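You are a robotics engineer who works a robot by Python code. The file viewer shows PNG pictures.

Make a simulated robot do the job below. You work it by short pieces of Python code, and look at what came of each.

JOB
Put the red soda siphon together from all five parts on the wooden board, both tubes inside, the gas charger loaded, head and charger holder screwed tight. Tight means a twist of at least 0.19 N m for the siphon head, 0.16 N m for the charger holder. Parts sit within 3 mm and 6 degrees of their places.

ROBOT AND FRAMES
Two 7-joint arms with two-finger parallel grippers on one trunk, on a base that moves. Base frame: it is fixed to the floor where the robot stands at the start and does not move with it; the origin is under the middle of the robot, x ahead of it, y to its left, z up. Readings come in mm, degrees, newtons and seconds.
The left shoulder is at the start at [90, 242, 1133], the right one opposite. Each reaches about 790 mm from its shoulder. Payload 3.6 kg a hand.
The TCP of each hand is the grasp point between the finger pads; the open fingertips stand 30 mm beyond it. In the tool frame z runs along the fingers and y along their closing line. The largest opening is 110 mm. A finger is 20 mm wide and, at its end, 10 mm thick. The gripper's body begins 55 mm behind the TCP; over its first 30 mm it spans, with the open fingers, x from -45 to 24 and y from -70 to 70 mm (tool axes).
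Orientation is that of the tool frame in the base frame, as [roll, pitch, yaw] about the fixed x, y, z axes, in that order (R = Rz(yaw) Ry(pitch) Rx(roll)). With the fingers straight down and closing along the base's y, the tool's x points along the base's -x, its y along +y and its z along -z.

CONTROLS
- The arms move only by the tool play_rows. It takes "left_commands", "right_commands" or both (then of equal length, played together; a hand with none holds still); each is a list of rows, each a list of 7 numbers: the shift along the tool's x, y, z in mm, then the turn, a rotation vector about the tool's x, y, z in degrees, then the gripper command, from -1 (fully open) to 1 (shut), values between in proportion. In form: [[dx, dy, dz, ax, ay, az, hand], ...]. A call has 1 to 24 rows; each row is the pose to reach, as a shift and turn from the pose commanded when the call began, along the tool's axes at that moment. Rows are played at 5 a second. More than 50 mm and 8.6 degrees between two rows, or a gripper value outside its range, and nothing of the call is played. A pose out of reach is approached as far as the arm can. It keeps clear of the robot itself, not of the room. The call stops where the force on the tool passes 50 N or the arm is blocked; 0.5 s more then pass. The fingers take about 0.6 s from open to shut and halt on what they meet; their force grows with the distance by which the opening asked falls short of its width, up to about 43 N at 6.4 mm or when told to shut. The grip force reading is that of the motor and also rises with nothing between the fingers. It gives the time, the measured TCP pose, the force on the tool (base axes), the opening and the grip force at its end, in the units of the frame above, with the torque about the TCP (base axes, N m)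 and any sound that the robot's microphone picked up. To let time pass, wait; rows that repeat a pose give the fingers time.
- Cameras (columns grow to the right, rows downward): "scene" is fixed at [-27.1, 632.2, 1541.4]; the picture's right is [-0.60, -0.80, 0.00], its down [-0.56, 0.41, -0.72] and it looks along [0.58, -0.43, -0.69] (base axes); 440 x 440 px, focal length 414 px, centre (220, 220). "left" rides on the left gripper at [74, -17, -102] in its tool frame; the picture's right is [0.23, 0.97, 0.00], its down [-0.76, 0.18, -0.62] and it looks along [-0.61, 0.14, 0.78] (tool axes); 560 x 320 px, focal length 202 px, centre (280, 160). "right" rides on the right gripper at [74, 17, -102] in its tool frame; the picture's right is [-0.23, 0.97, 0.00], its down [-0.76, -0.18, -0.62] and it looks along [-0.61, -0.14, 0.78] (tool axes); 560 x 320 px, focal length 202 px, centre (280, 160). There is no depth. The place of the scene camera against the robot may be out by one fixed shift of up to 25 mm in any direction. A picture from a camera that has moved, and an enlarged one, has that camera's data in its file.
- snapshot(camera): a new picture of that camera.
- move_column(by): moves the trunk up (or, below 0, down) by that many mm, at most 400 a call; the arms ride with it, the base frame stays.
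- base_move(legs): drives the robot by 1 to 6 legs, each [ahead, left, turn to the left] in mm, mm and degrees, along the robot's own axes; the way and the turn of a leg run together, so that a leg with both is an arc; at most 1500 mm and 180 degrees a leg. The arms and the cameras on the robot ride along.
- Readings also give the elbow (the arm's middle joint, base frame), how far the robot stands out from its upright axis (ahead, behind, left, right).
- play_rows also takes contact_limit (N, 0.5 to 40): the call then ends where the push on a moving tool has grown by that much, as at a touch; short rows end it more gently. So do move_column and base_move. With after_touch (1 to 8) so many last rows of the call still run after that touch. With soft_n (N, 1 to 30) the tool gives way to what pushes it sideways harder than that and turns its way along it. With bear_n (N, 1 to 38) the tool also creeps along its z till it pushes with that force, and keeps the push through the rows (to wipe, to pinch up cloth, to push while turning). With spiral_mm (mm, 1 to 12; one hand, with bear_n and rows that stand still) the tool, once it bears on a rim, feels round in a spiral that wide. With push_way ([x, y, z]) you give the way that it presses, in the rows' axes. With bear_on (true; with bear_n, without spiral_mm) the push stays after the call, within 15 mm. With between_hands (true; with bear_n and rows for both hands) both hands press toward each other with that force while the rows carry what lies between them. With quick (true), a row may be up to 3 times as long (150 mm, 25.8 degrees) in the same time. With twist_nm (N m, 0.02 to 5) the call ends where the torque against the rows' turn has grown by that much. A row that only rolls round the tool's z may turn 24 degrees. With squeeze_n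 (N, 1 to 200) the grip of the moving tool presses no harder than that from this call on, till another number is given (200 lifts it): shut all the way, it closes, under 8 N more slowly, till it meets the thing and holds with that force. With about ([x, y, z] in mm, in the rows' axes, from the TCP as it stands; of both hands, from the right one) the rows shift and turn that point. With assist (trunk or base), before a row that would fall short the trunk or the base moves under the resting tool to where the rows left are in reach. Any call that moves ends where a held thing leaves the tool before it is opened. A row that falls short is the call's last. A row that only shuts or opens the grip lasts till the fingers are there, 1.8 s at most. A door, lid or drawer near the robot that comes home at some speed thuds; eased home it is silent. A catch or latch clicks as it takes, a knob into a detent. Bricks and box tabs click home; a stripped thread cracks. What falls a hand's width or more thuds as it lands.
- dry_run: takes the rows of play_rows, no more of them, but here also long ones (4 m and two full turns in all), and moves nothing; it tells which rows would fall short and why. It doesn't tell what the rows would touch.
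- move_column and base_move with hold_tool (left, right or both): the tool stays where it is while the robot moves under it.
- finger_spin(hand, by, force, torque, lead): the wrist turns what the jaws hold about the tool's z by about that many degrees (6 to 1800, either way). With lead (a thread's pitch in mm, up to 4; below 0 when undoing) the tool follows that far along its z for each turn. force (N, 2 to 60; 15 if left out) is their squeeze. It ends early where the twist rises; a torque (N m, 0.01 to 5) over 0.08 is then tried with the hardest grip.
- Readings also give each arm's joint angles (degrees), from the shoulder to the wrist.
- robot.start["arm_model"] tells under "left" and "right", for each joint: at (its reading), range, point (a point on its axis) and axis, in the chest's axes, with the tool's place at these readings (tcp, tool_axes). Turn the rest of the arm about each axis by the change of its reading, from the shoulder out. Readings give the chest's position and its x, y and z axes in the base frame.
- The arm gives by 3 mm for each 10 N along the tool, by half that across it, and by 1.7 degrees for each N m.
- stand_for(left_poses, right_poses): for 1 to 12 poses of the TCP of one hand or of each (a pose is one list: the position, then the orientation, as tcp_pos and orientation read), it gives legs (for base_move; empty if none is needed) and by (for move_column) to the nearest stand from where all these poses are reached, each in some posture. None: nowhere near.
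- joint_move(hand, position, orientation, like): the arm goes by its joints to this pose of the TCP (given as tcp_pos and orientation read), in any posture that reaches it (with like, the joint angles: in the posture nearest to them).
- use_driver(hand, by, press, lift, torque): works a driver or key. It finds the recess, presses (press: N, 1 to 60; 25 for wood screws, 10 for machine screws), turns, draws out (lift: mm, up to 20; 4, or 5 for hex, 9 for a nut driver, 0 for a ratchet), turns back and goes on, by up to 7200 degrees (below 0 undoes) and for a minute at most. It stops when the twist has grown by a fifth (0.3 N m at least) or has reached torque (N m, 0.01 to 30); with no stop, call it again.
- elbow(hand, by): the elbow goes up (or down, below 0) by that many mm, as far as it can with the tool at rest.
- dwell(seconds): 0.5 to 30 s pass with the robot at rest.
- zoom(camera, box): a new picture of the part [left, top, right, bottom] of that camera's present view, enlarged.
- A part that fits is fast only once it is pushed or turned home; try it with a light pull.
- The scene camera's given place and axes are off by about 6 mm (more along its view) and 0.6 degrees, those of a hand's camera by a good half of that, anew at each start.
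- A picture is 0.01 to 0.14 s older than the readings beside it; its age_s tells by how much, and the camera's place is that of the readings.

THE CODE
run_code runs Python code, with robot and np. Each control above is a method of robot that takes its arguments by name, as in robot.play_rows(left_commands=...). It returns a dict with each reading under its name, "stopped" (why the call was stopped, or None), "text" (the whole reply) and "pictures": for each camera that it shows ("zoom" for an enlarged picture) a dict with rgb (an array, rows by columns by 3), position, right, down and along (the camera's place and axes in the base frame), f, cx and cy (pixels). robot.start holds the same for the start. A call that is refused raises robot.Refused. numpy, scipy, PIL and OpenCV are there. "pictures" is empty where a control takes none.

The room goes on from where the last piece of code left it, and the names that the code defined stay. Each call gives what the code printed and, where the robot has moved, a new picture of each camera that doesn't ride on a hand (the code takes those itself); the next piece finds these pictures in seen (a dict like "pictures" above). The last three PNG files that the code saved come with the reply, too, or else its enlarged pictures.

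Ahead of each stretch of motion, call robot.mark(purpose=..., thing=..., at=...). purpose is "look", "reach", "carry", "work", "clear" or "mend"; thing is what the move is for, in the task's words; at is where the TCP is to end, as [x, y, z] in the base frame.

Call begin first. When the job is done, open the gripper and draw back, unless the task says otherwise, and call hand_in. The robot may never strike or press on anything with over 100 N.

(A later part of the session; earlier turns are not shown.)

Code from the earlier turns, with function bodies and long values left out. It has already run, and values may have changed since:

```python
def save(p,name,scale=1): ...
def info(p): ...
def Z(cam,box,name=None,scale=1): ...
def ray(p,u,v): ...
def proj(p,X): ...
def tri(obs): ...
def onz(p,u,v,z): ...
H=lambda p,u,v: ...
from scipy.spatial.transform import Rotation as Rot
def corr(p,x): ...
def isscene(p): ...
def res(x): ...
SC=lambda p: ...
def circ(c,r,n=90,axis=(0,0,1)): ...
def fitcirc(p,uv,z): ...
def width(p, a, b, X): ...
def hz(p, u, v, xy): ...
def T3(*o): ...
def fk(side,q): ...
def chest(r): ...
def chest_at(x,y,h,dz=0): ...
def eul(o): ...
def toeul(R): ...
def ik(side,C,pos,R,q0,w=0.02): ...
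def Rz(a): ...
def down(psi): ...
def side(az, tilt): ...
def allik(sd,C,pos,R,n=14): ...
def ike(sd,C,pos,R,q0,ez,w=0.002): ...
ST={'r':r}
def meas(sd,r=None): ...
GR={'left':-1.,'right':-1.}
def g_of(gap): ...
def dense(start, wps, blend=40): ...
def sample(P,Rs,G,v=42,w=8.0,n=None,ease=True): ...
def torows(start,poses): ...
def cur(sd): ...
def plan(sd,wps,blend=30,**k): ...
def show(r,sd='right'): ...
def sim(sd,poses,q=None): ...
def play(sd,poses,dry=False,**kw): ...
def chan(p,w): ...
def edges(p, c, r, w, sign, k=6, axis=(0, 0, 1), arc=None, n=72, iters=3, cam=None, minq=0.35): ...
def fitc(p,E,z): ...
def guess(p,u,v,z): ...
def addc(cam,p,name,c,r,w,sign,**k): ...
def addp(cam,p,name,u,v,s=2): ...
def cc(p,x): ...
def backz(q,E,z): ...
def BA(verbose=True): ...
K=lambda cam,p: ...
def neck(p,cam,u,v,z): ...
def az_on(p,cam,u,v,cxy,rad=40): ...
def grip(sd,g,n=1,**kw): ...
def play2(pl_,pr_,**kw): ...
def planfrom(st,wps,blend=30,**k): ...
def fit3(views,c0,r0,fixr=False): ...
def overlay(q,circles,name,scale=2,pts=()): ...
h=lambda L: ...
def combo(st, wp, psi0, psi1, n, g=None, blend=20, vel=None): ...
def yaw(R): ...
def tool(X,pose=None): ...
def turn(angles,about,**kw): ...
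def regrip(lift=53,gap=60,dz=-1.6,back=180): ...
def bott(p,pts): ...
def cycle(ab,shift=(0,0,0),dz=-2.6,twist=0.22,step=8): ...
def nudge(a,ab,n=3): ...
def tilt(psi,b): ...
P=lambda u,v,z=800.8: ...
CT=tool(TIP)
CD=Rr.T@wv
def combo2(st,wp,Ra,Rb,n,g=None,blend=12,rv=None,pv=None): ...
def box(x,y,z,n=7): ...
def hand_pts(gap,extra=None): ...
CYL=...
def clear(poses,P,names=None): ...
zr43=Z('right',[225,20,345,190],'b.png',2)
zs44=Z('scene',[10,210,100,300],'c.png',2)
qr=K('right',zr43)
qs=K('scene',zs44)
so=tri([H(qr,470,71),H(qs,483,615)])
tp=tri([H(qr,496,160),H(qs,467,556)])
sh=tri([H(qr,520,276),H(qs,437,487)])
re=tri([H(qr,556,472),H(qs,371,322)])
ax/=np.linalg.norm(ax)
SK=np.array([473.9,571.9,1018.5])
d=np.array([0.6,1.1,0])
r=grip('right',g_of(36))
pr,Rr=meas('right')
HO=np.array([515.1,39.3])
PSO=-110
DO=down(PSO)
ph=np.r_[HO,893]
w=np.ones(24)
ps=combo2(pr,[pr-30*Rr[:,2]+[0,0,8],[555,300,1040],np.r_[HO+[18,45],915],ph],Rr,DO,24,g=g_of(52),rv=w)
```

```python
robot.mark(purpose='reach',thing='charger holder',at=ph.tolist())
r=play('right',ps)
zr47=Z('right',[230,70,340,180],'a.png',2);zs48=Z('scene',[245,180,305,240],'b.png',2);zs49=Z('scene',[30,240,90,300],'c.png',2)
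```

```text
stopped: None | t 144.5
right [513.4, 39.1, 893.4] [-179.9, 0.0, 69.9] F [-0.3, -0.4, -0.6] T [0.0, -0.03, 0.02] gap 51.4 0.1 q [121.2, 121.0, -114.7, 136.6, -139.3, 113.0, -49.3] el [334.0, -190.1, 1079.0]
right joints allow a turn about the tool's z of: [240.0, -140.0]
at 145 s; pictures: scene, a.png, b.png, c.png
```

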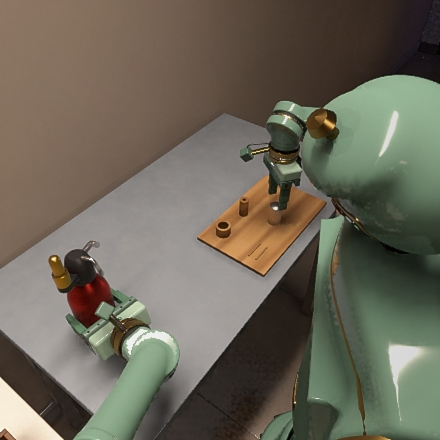

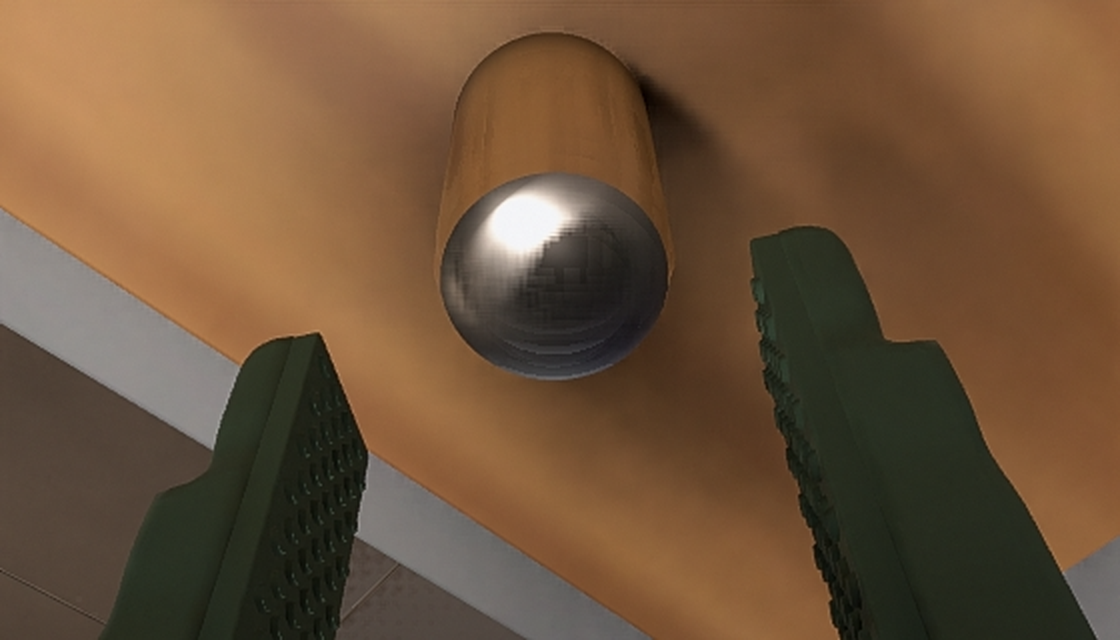

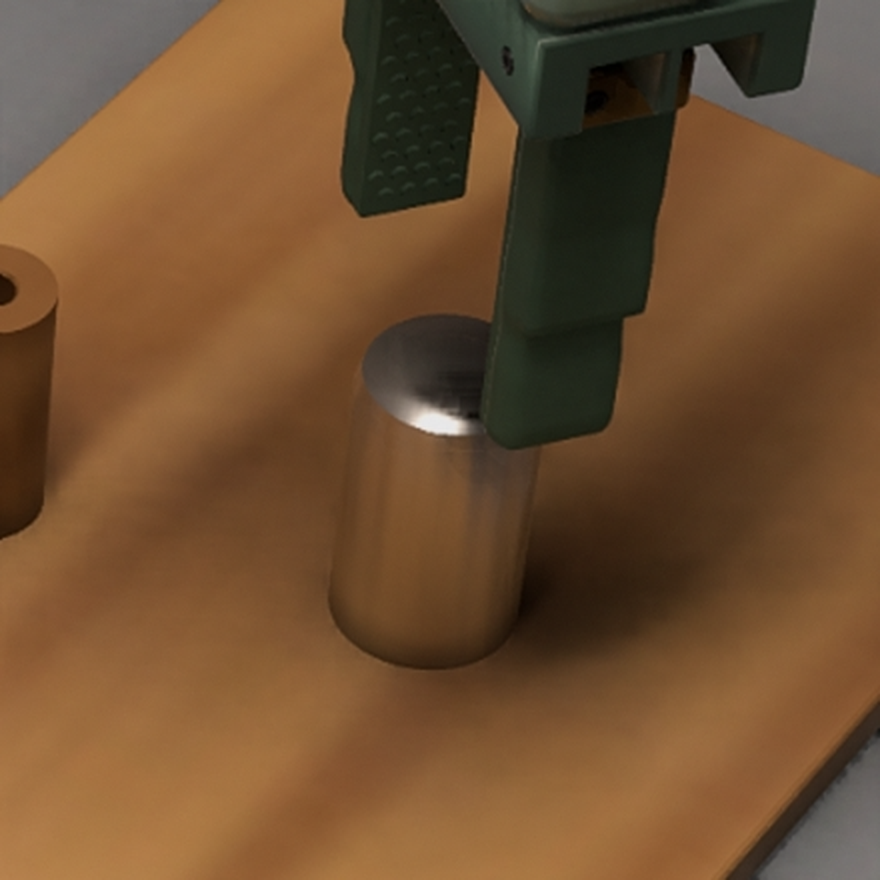

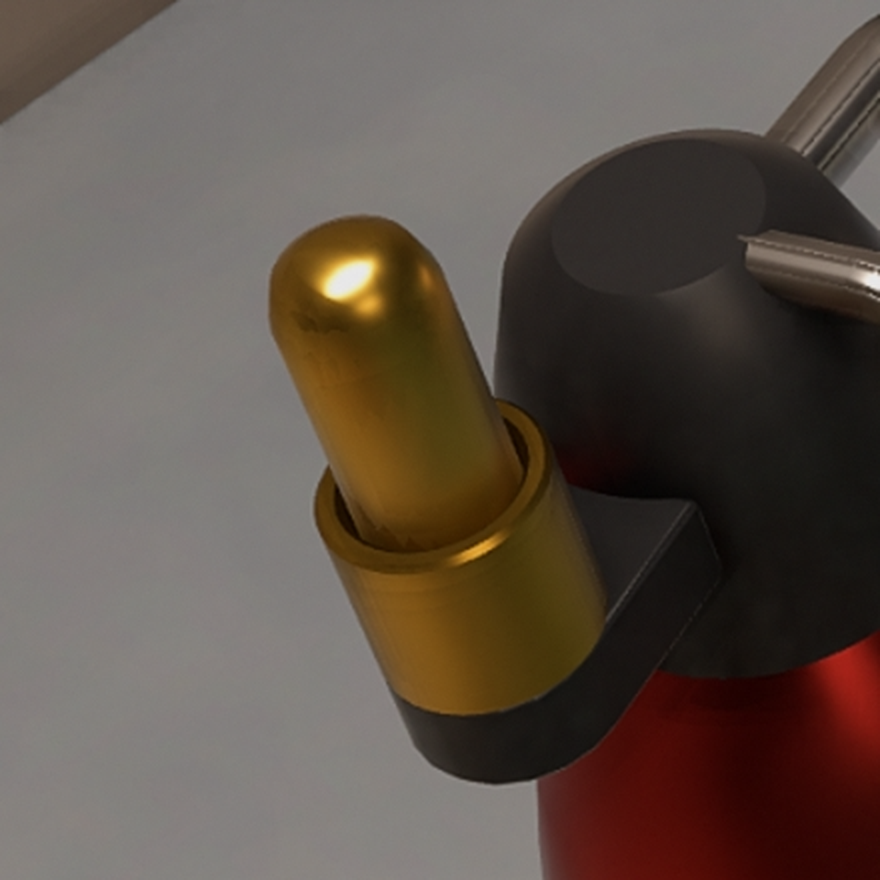

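```python
qr=K('right',zr47);qs=K('scene',zs48)
hb=fit3([(qr,h([(456,105),(475,68),(510,42),(552,32),(595,42),(630,72)])),(qs,h([(329,600),(345,638),(385,662),(430,668),(480,655),(515,622)]))],[515,39,791],17);print('base',hb)
ht=fit3([(qr,h([(441,280),(465,215),(510,182),(556,173),(610,188),(650,225),(668,282),(640,345),(555,380),(470,345)])),(qs,h([(362,375),(380,335),(440,314),(485,322),(385,413),(440,435),(475,433)]))],[515,39,847],16);print('top',ht)
HO=(hb[0][:2]+ht[0][:2])/2;pr,Rr=meas('right');th=np.r_[HO,851.5];print(th)
robot.mark(purpose='reach',thing='charger holder',at=th.tolist())
ps=[(np.r_[pr[:2]+(HO-pr[:2])*t,z],DO,g_of(gp)) for t,z,gp in [(.7,885,50),(1,872,48),(1,860,46),(1,853.5,46),(1,851.5,46)]]
r=play('right',ps)
zr48=Z('right',[230,70,340,190],'a.png',2)
```

```text
base (array([514.4,  40.7, 792.7,  16.1]), 0.56)
top (array([514.2,  40.2, 847.4,  15.4]), 0.63)
[514.3  40.4 851.5]
stopped: None | t 146.2
right [514.9, 41.1, 852.2] [-179.8, 0.2, 69.9] F [0.3, -0.6, 0.5] T [0.0, 0.0, -0.01] gap 45.9 0.1 q [118.0, 119.1, -121.1, 134.6, -138.9, 101.8, -42.9] el [340.5, -187.8, 1079.7]
right joints allow a turn about the tool's z of: [240.0, -140.0]
at 146 s; pictures: scene, a.png
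```

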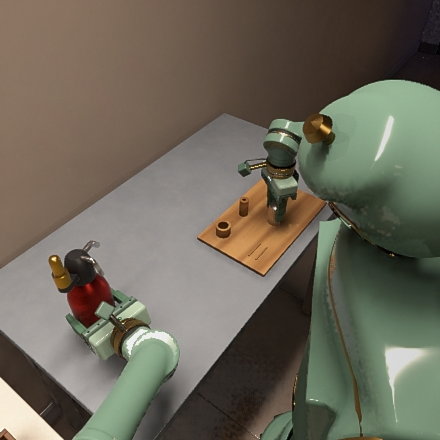

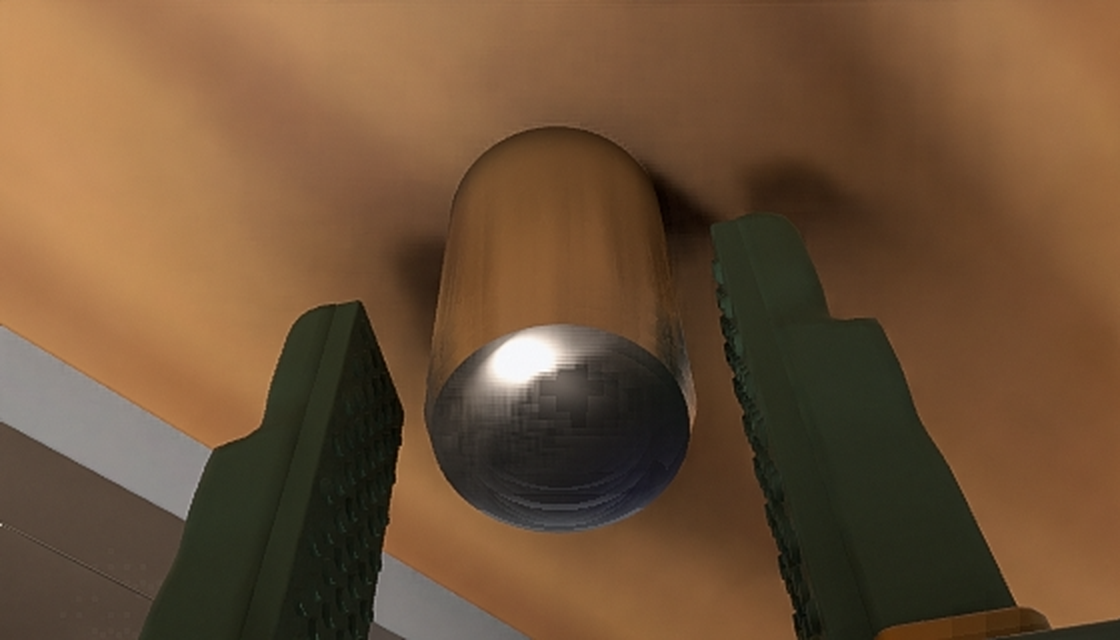

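```python
r=grip('right',1,squeeze_n=30)
zr49=Z('right',[230,70,340,190],'a.png',2);PGO=meas('right');pr,Rr=PGO
q=K('right',zr49)
if 29<r['right_finger_gap']<35:
    tb=np.r_[SK[:2]+[0,0.7],1131]
    ps=combo(pr,[pr+[0,0,45],[550,220,1010],tb+[12,-55,12],tb],yaw(Rr),36,22)
    hp=np.array([[16*np.cos(a),16*np.sin(a),60.5] for a in np.linspace(0,6.28,12)])
    print(clear(ps,hand_pts(32,hp),['ring','stand','dome','charger','lever']))
    d=play('right',ps,dry=True)
    if 'every row' in d['text']:
        robot.mark(purpose='carry',thing='charger holder',at=tb.tolist())
        r=play('right',ps)
        zr50=Z('right',[230,30,340,190],'b.png',2);zs50=Z('scene',[0,200,100,300],'c.png',2)
```

```text
stopped: None | t 147.0
right [514.2, 40.5, 851.4] [-179.9, 0.1, 69.9] F [-0.3, 0.3, 0.0] T [-0.01, -0.02, 0.01] gap 32.6 27.4 q [118.0, 119.5, -121.1, 134.5, -138.7, 101.4, -43.1] el [342.0, -188.9, 1079.9]
right joints allow a turn about the tool's z of: [240.0, -140.0]
{'ring': (67.5, 4), 'stand': (41.1, 3), 'dome': (56.1, 17), 'lever': (57.6, 17), 'charger': (12.9, 21)}
22 rows: every row is in reach
stopped: None | t 151.8
right [472.1, 572.6, 1130.5] [-179.7, 0.1, -144.1] F [-0.2, 0.4, 0.3] T [-0.02, 0.0, -0.01] gap 32.6 27.5 q [127.8, 5.5, -99.5, 60.4, -105.2, 120.7, -162.7] el [466.0, 286.6, 1271.5]
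right joints allow a turn about the tool's z of: [360.0, -10.0]
at 152 s; pictures: scene, a.png, b.png, c.png
```

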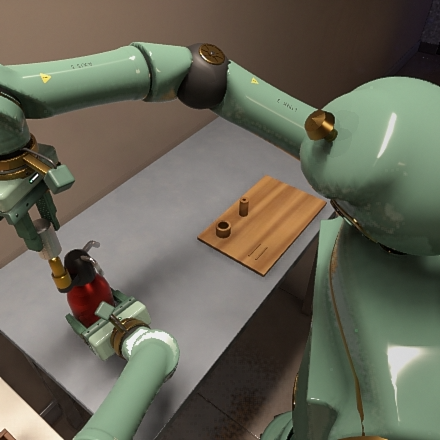

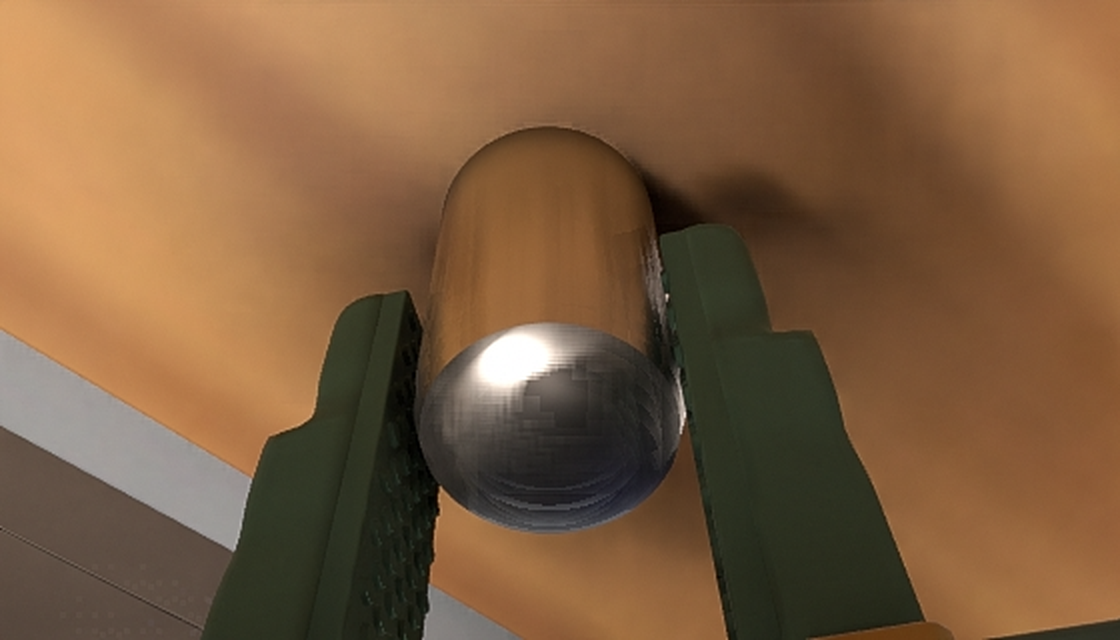

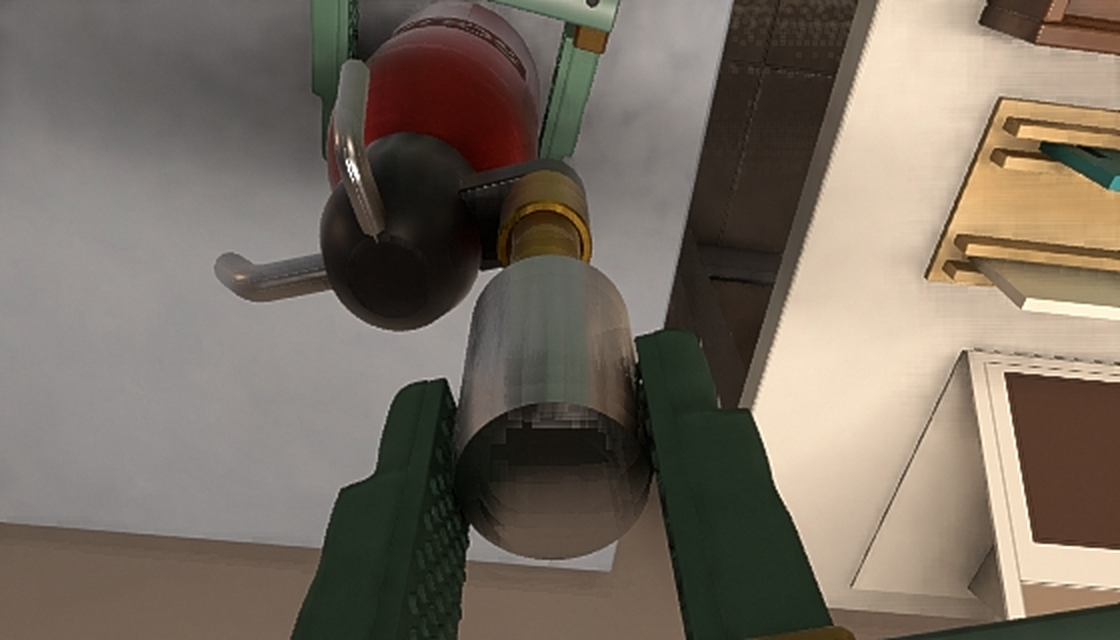

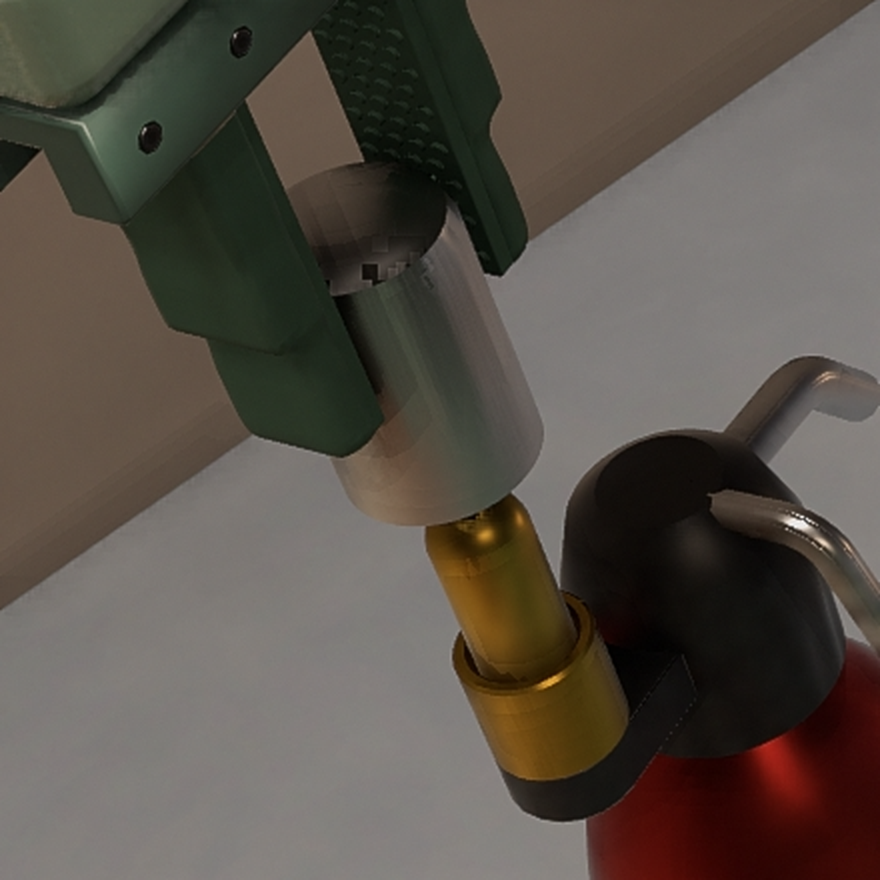

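```python
zr51=Z('right',[255,60,305,105]);zs51=Z('scene',[32,240,82,290])
qr=K('right',zr51);qs=K('scene',zs51);qr0=K('right',zr50);qs0=K('scene',zs50);pr,Rr=meas('right')
sk=fit3([(qr0,h([(497,250),(505,222),(525,205),(547,201),(572,208),(588,228),(592,252)])),(qs0,h([(453,658),(460,685),(490,699),(530,695),(570,672),(594,635),(590,605)]))],SK,12.4,True);print('socket',sk)
hb=fit3([(qr0,h([(478,305),(492,280),(520,261),(552,255),(585,262),(612,283),(628,310)])),(qs0,h([(352,500),(375,518),(415,526),(465,518),(510,492),(537,458),(543,430)]))],pr-[0,0,60],16.3,True);print('holder mouth',hb,tool(hb[0][:3]))
print('mouth in tool from the board view',tool(np.r_[fitcirc(K('right',zr49),[(445,200),(465,163),(505,134),(548,126),(592,136),(630,162),(650,195)],791.8)[:2],791.8],PGO))
cs=[(sk[0][:3],12.4),(hb[0][:3],16.3)]
overlay(qr,cs,'a.png');overlay(qs,cs,'b.png')
```

```text
socket (array([ 476. ,  572.2, 1015.7,   12.4]), 0.81)
holder mouth (array([ 473.1,  572.5, 1070.5,   16.3]), 0.66) [-0.6 -0.4 60. ]
mouth in tool from the board view [-0.8  0.6 59.6]
at 152 s; pictures: a.png, b.png
```

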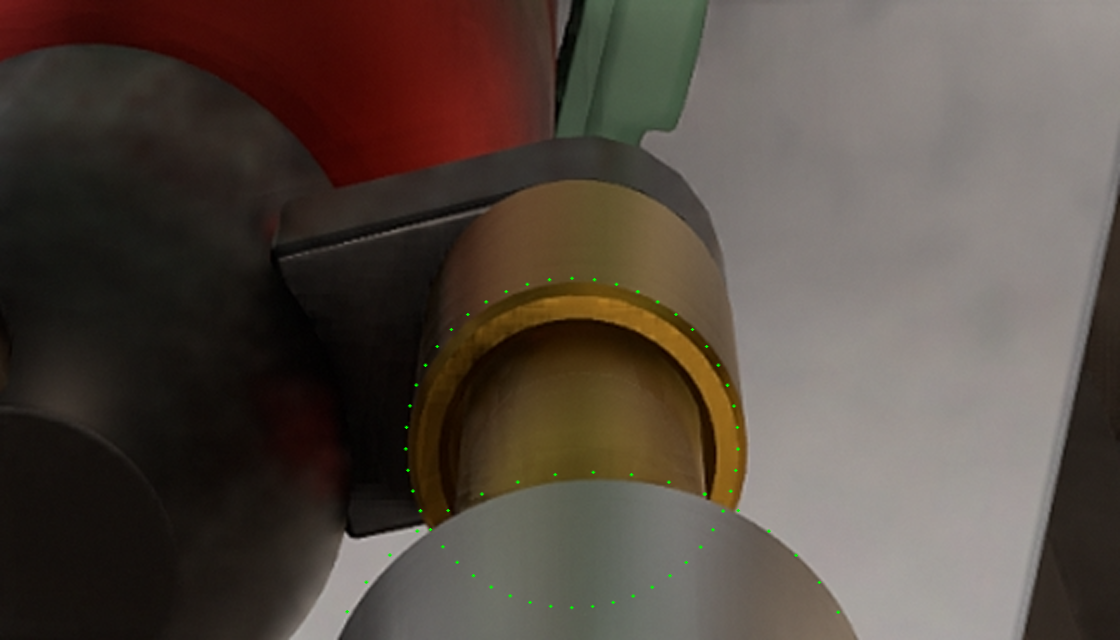

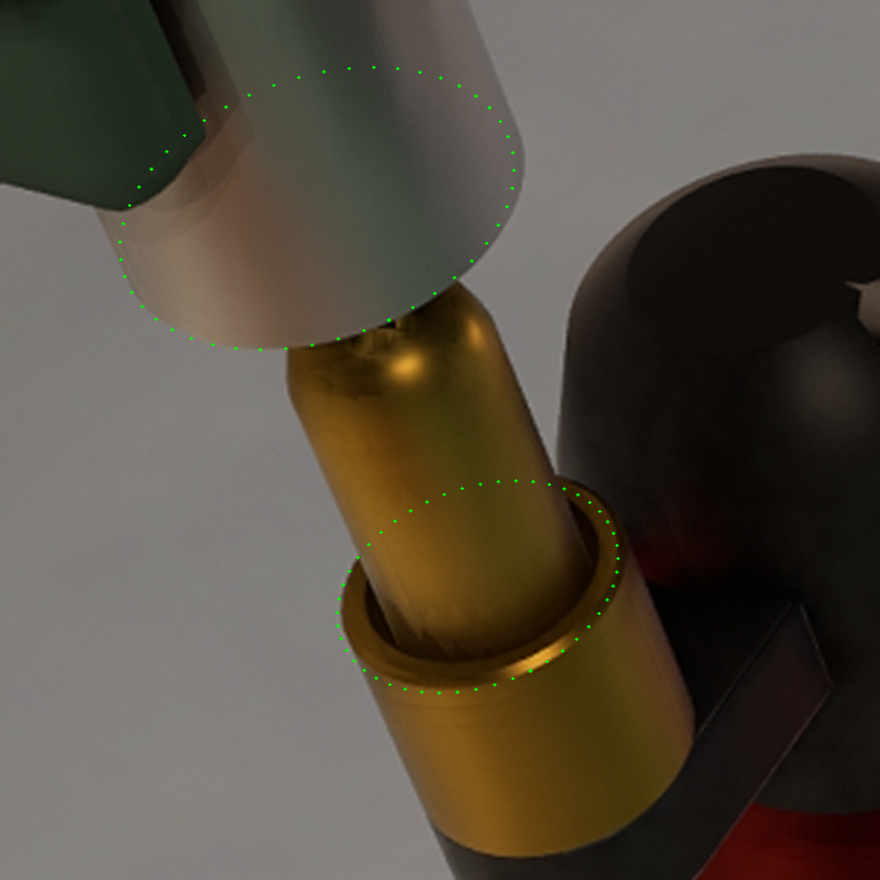

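```python
pr,Rr=meas('right');d=np.array([1.8,-0.3,0]);D0=down(yaw(Rr))
robot.mark(purpose='carry',thing='charger holder',at=(pr+d-[0,0,56]).tolist())
ps=[(pr+d*t-[0,0,z],Rr,1) for t,z in [(.8,4),(1,12),(1,23),(1,34),(1,42),(1,45)]]
r=play('right',ps)
zr52=Z('right',[250,65,310,115]);zs52=Z('scene',[35,248,85,298])
qr=K('right',zr52);qs=K('scene',zs52);pr,Rr=meas('right')
HM=np.array([-0.7,0.1,60]);cs=[(np.r_[SK[:2],1017.7],12.4),(np.r_[SK[:2],993.5],12.4),(pr+Rr@HM,16.4)]
overlay(qr,cs,'a.png');overlay(qs,cs,'b.png');print(pr+Rr@HM)
```

```text
stopped: None | t 153.4
right [473.0, 573.7, 1086.2] [-179.7, 0.1, -144.2] F [0.7, -0.7, -0.1] T [0.01, 0.0, 0.0] gap 32.6 27.5 q [123.0, 7.7, -98.9, 66.0, -106.4, 115.0, -156.5] el [482.9, 288.0, 1246.8]
right joints allow a turn about the tool's z of: [350.0, -10.0]
[ 473.8  574.  1026.2]
at 153 s; pictures: scene, a.png, b.png
```

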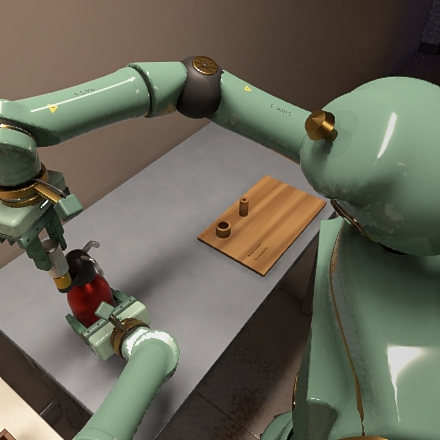

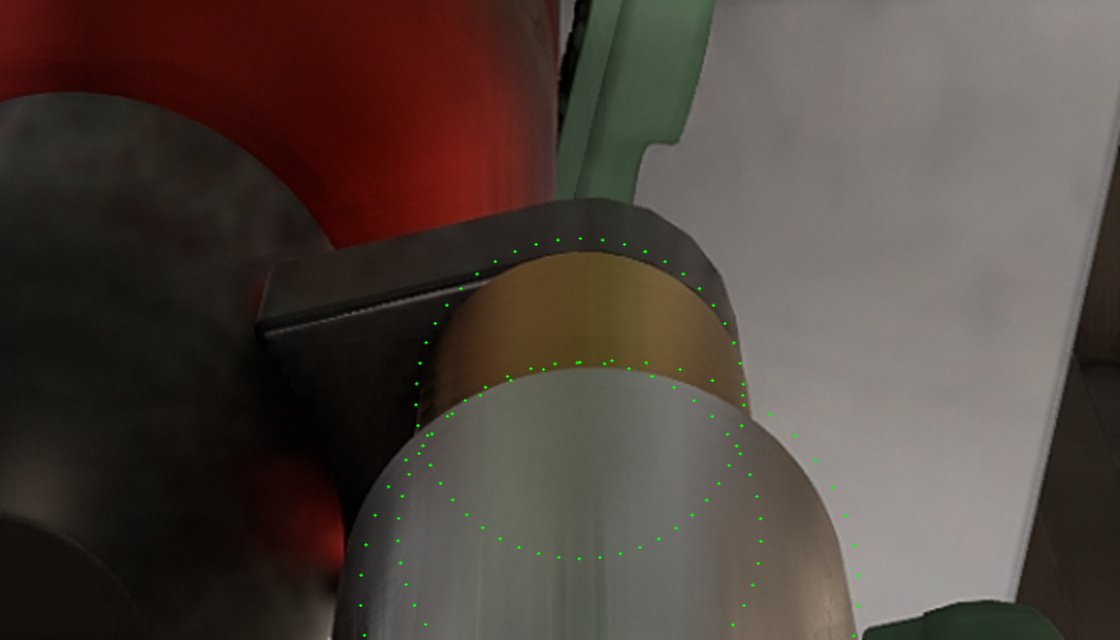

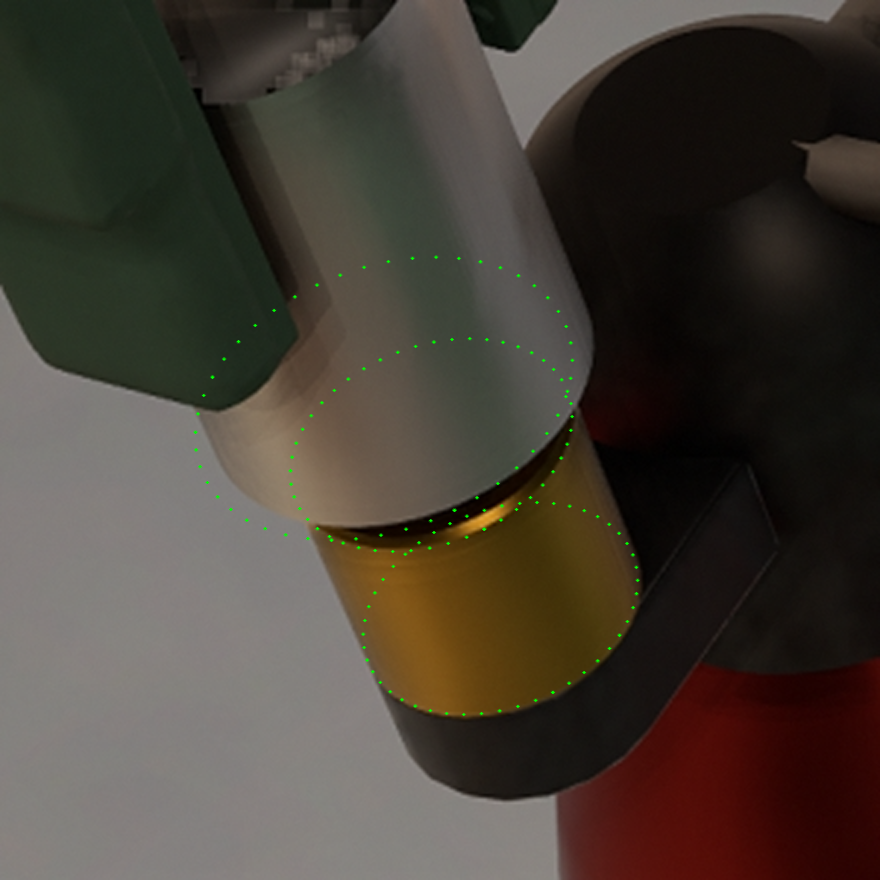

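```python
pr,Rr=meas('right');d=np.array([-0.5,-0.65,0])
ps=[(pr+d*t-[0,0,z],Rr,1) for t,z in [(1,2.5),(1,5),(1,7.5),(1,9.5),(1,11.5),(1,13.5),(1,15.5),(1,17.5),(1,19.5),(1,21.5),(1,23.5)]]
r=play('right',ps,contact_limit=4);print('down',pr[2]-meas('right')[0][2],r['left_wrist_force'])
zr53=Z('right',[250,65,310,115],'a.png',2);zs53=Z('scene',[35,248,85,298],'b.png',2)
```

```text
stopped: stopped in row 9 (right hand): the force on the tool changed by as much as was asked; the commanded pose now lies on the row's line, as far along as the tool got | t 155.8
right [473.6, 572.4, 1071.2] [-179.8, 0.1, -144.2] F [-0.2, 0.8, 0.1] T [0.02, 0.03, -0.02] gap 32.6 27.7 q [121.5, 8.5, -98.9, 67.9, -106.7, 113.1, -154.6] el [488.3, 283.2, 1238.0]
right joints allow a turn about the tool's z of: [350.0, -10.0]
stopped in row 9 (right hand): the force on the tool changed by as much as was asked; the commanded pose now lies on the row's line, as far along as the tool got
down 15.0 [0.4, -0.9, -0.7]
at 156 s; pictures: scene, a.png, b.png
```

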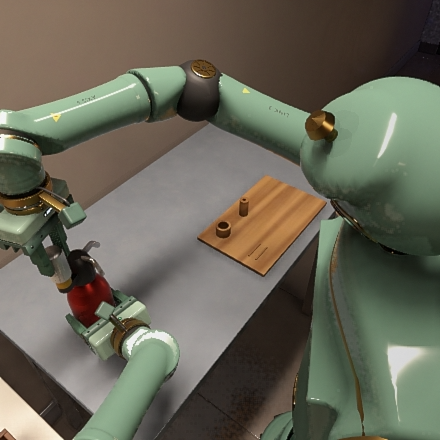

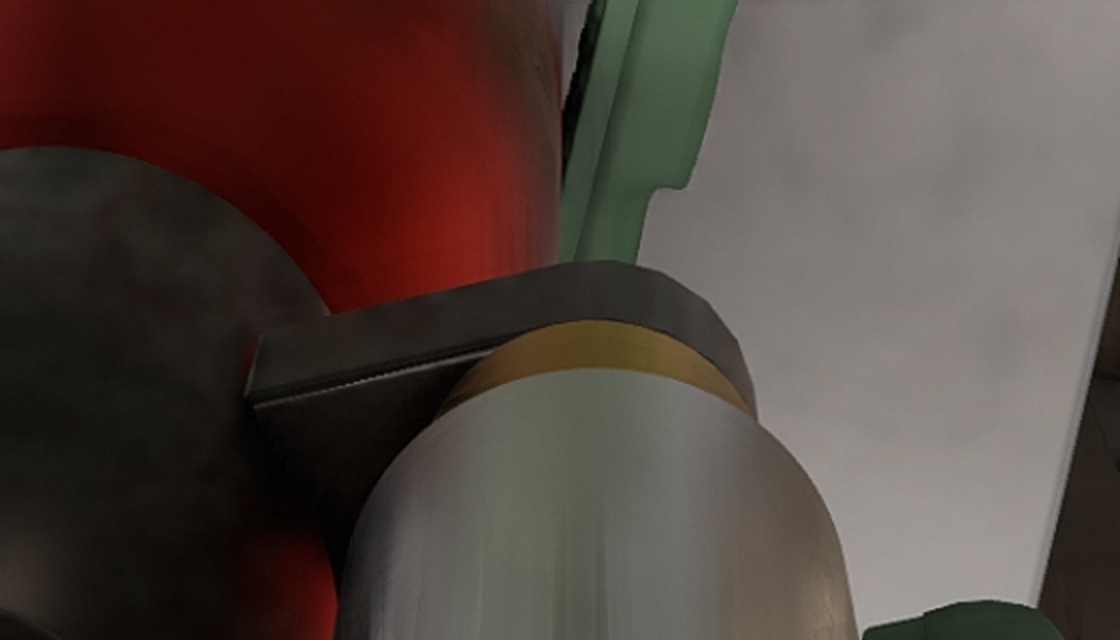

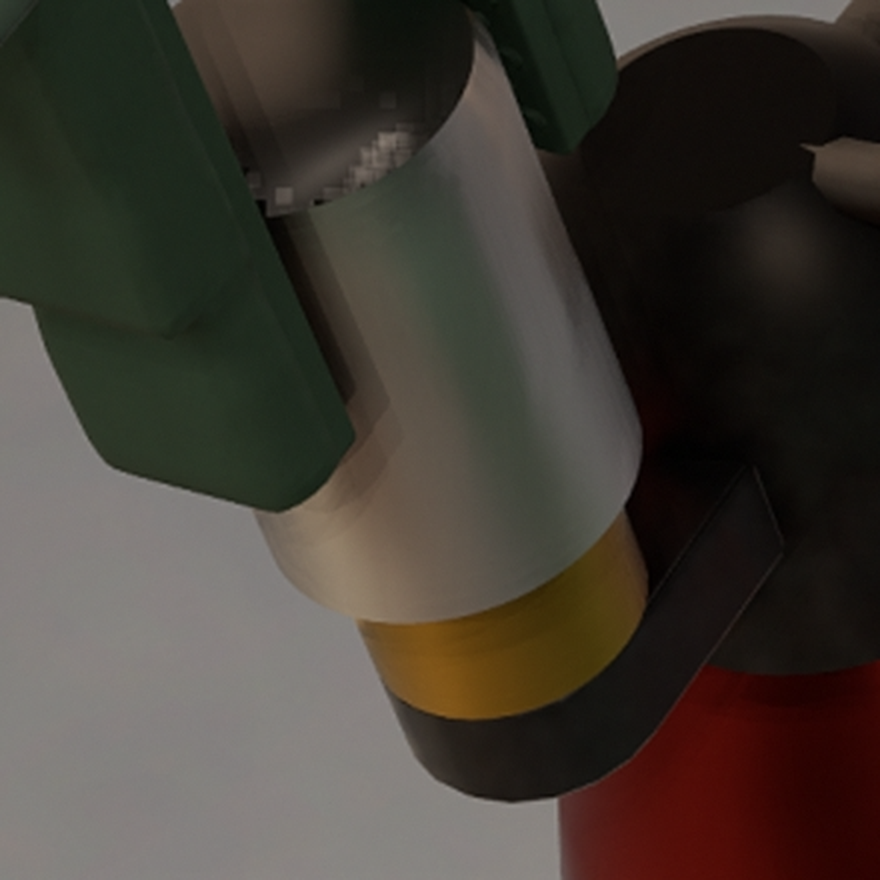

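```python
robot.mark(purpose='work',thing='charger holder (screw on)',at=meas('right')[0].tolist())
ang=np.cumsum([6,10]+[14.7]*20+[10,5]);print(ang[-1])
z0=meas('right')[0][2]
r=turn(ang,[-0.5,0,0],bear_n=5,twist_nm=0.14);print('sank',z0-meas('right')[0][2])
zr54=Z('right',[230,70,340,190],'a.png',2);zs54=Z('scene',[35,248,85,298],'b.png',2)
```

```text
324.9999999999999
stopped: None | t 160.9
right [473.9, 571.6, 1069.6] [-179.7, -0.1, -108.8] F [0.3, 0.7, 2.9] T [0.05, 0.05, 0.01] gap 32.6 27.4 q [106.4, 7.6, -73.4, 68.1, -144.7, 138.4, 157.1] el [499.1, 298.4, 1174.1]
left [492.4, 535.9, 856.6] [180.0, -74.7, 9.5] F [-1.2, 0.6, -1.0] T [0.0, 0.0, -0.01] gap 79.5 34.4 q [82.4, 13.3, -111.6, 98.3, 142.7, 69.6, 87.1] el [129.5, 700.7, 1023.9]
right joints allow a turn about the tool's z of: [20.0, -340.0]
sank 1.6000000000001364
at 161 s; pictures: scene, a.png, b.png
```

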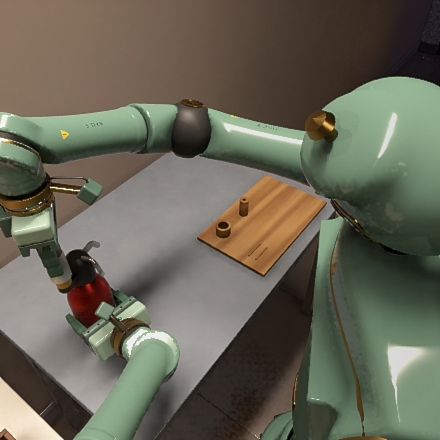

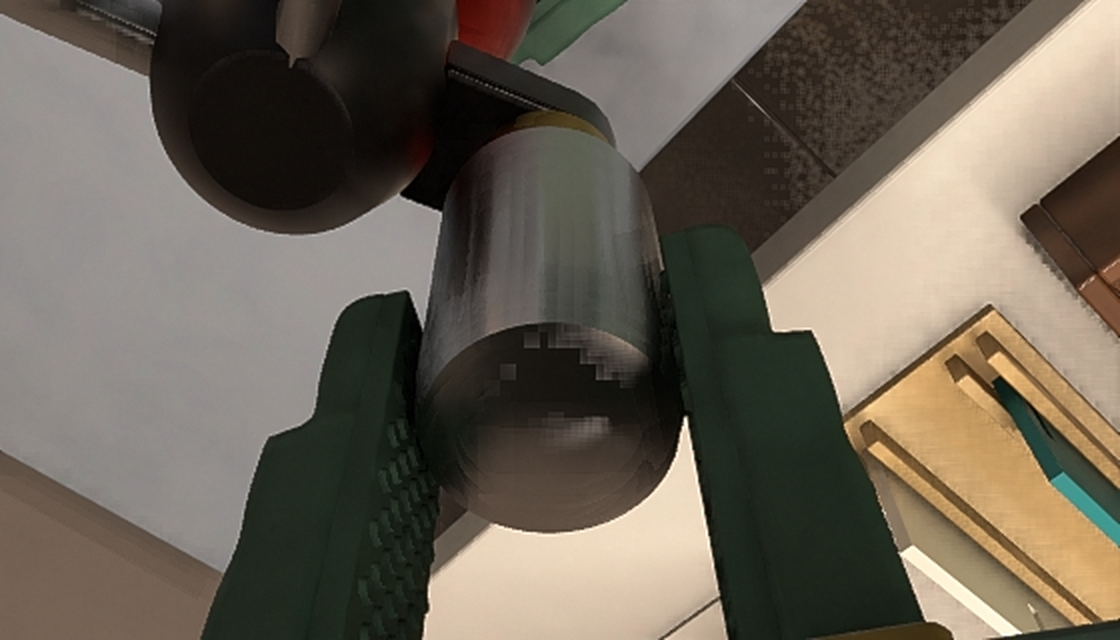

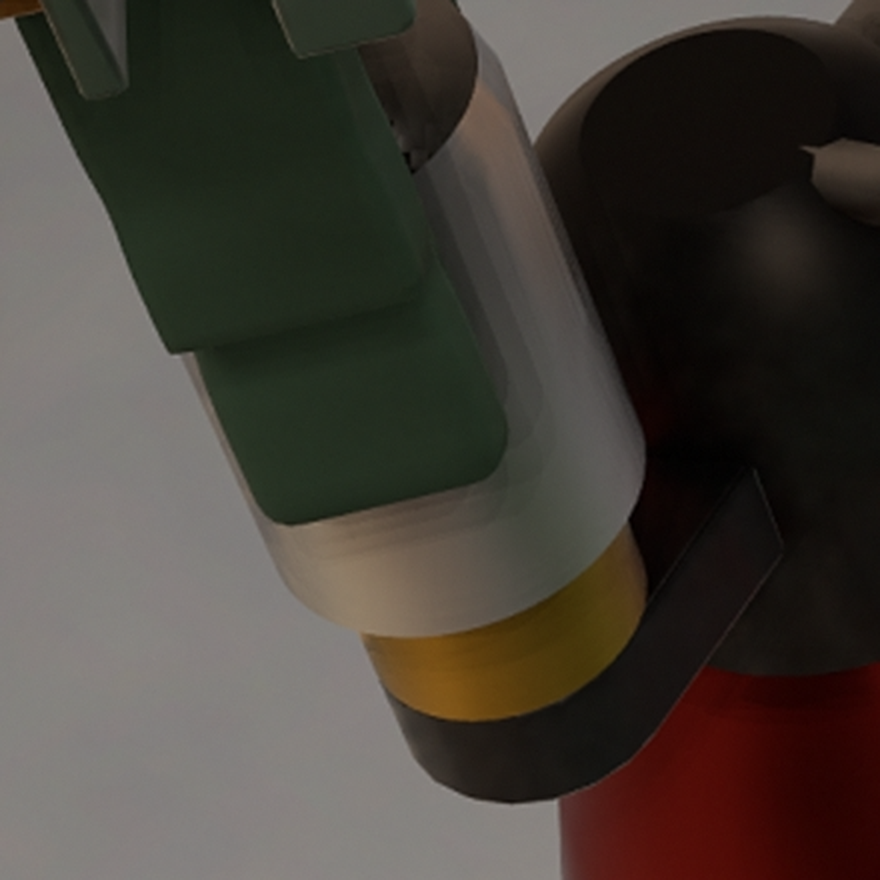

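```python
def hcycle(back=320,twist=0.15):
    g=g_of(43);pr,Rr=meas('right')
    a=np.cumsum([8,18]+[23]*12+[13,5]);a=a*back/a[-1]
    rows=[[0,0,-1,0,0,0,g]]+[[0,0,-1,0,0,-float(x),g] for x in a]
    rows.append(rows[-1][:6]+[1])
    d=robot.dry_run(right_commands=rows)['text'];print(d)
    if 'every row' not in d: return None
    robot.mark(purpose='work',thing='charger holder (fresh grip for the next turn)',at=pr.tolist())
    r=robot.play_rows(right_commands=rows,squeeze_n=19);ST['r']=r;GR['right']=1;show(r)
    if r['stopped'] or not 30<r['right_finger_gap']<35: return r
    robot.mark(purpose='work',thing='charger holder (screw tight)',at=meas('right')[0].tolist())
    ang=np.cumsum([6,11]+[14.3]*20+[11,6]);ang=ang*back/ang[-1];y0=yaw(meas('right')[1]);z0=meas('right')[0][2]
    r=turn(ang,[0,0,0],bear_n=4,twist_nm=twist);print('turned',(y0-yaw(meas('right')[1]))%360,'sank',z0-meas('right')[0][2]);return r
r=hcycle()
zr55=Z('right',[230,70,340,190],'a.png',2);zs55=Z('scene',[35,248,85,298],'b.png',2)
```

```text
every row is in reach
stopped: None | t 165.6
right [473.7, 571.1, 1067.2] [-179.9, 0.0, -148.9] F [-0.1, -1.0, 0.1] T [0.03, -0.1, -0.01] gap 32.0 15.5 q [123.9, 8.0, -103.9, 68.0, -100.1, 108.4, -148.6] el [480.1, 285.2, 1252.8]
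right joints allow a turn about the tool's z of: [340.0, -20.0]
stopped: None | t 170.9
right [474.3, 570.5, 1065.9] [-179.9, 0.0, -109.2] F [0.1, 0.8, 5.0] T [0.04, 0.01, 0.04] gap 31.9 16.4 q [112.7, 9.1, -85.2, 68.4, -125.6, 124.8, 166.1] el [496.8, 290.0, 1202.1]
left [492.5, 536.0, 856.6] [179.8, -74.6, 9.6] F [-0.2, 1.1, -3.2] T [-0.12, 0.03, -0.06] gap 79.5 34.7 q [82.3, 13.3, -111.6, 98.2, 142.9, 69.4, 87.2] el [129.5, 700.7, 1023.9]
right joints allow a turn about the tool's z of: [20.0, -340.0]
turned 320.3 sank 1.2999999999999545
at 171 s; pictures: scene, a.png, b.png
```

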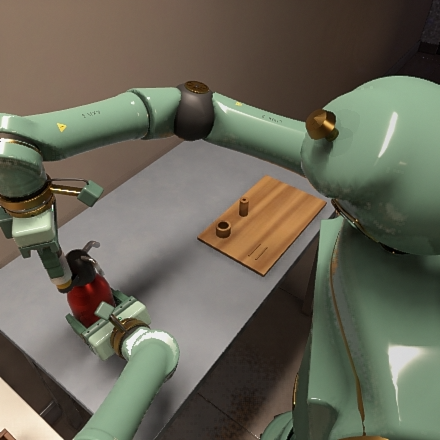

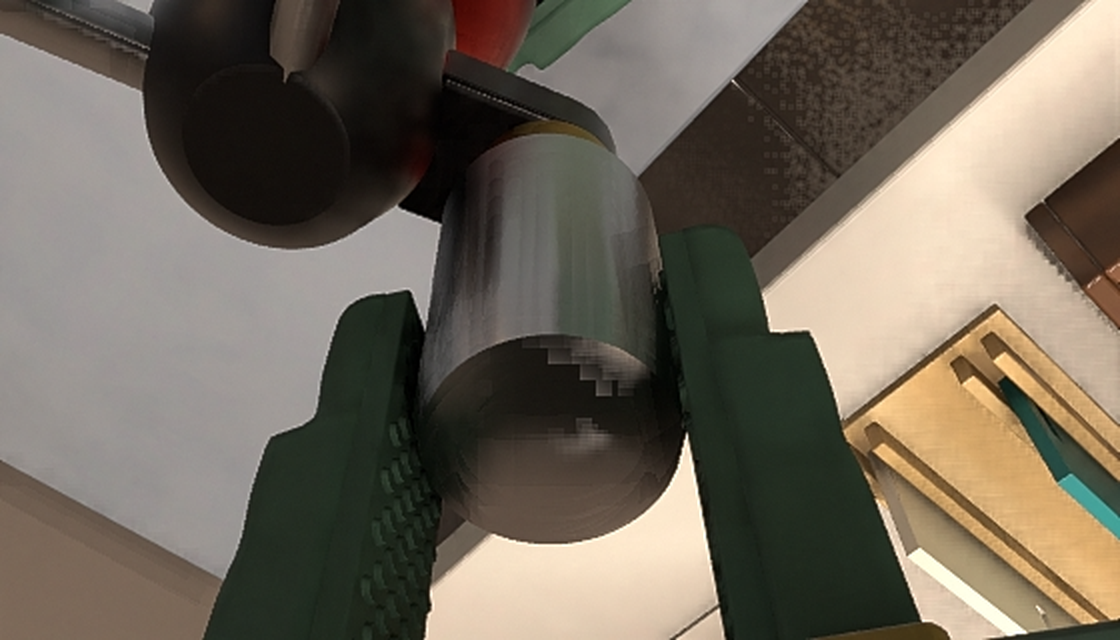

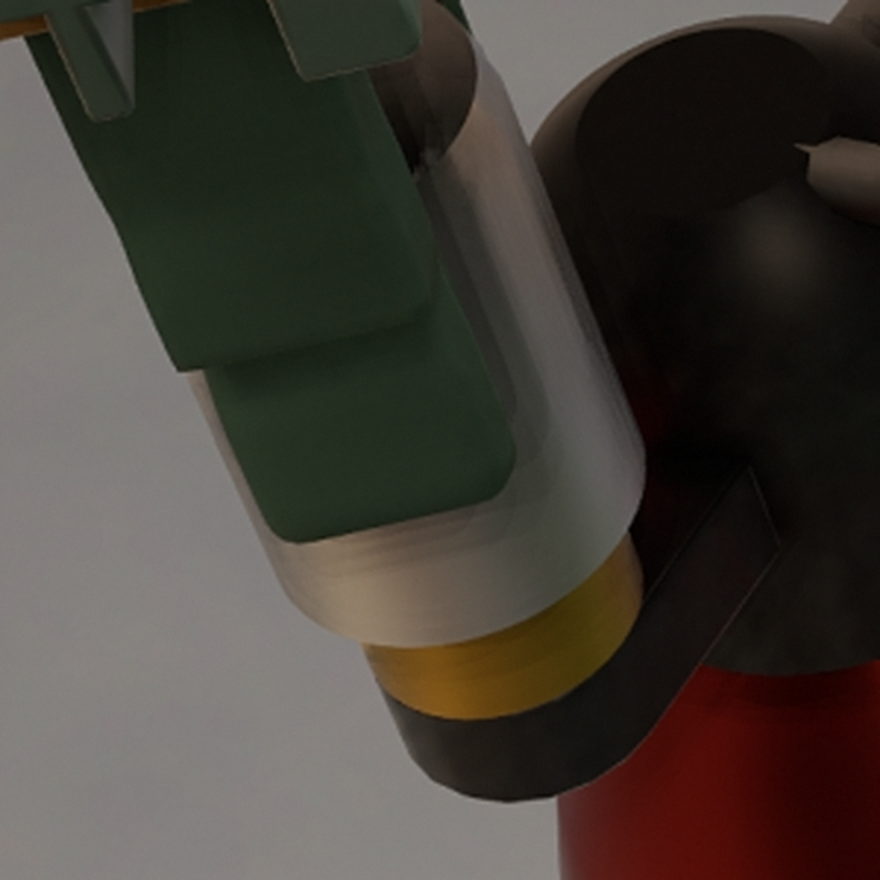

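```python
r=hcycle()
zr56=Z('right',[230,70,340,190],'a.png',2);zs56=Z('scene',[35,248,85,298],'b.png',2)
```

```text
every row is in reach
stopped: None | t 175.6
right [473.7, 572.1, 1064.2] [-179.9, -0.1, -148.9] F [0.8, 0.2, -0.3] T [0.02, -0.06, 0.03] gap 32.6 16.2 q [125.2, 7.7, -106.8, 68.4, -96.5, 105.7, -148.0] el [481.0, 281.7, 1254.6]
right joints allow a turn about the tool's z of: [340.0, -20.0]
stopped: None | t 180.9
right [473.7, 572.4, 1062.8] [-179.8, -0.1, -109.4] F [0.1, 0.7, 3.6] T [0.05, 0.07, 0.03] gap 32.6 15.8 q [117.0, 9.2, -93.1, 68.6, -114.7, 117.1, 169.8] el [492.8, 284.6, 1219.8]
left [492.4, 536.0, 856.6] [179.8, -74.7, 9.8] F [-0.4, 1.0, -3.7] T [-0.07, -0.01, 0.0] gap 79.5 34.8 q [82.3, 13.3, -111.6, 98.2, 142.8, 69.5, 87.2] el [129.5, 700.7, 1023.9]
right joints allow a turn about the tool's z of: [0.0, -340.0]
turned 320.5 sank 1.400000000000091
at 181 s; pictures: scene, a.png, b.png
```

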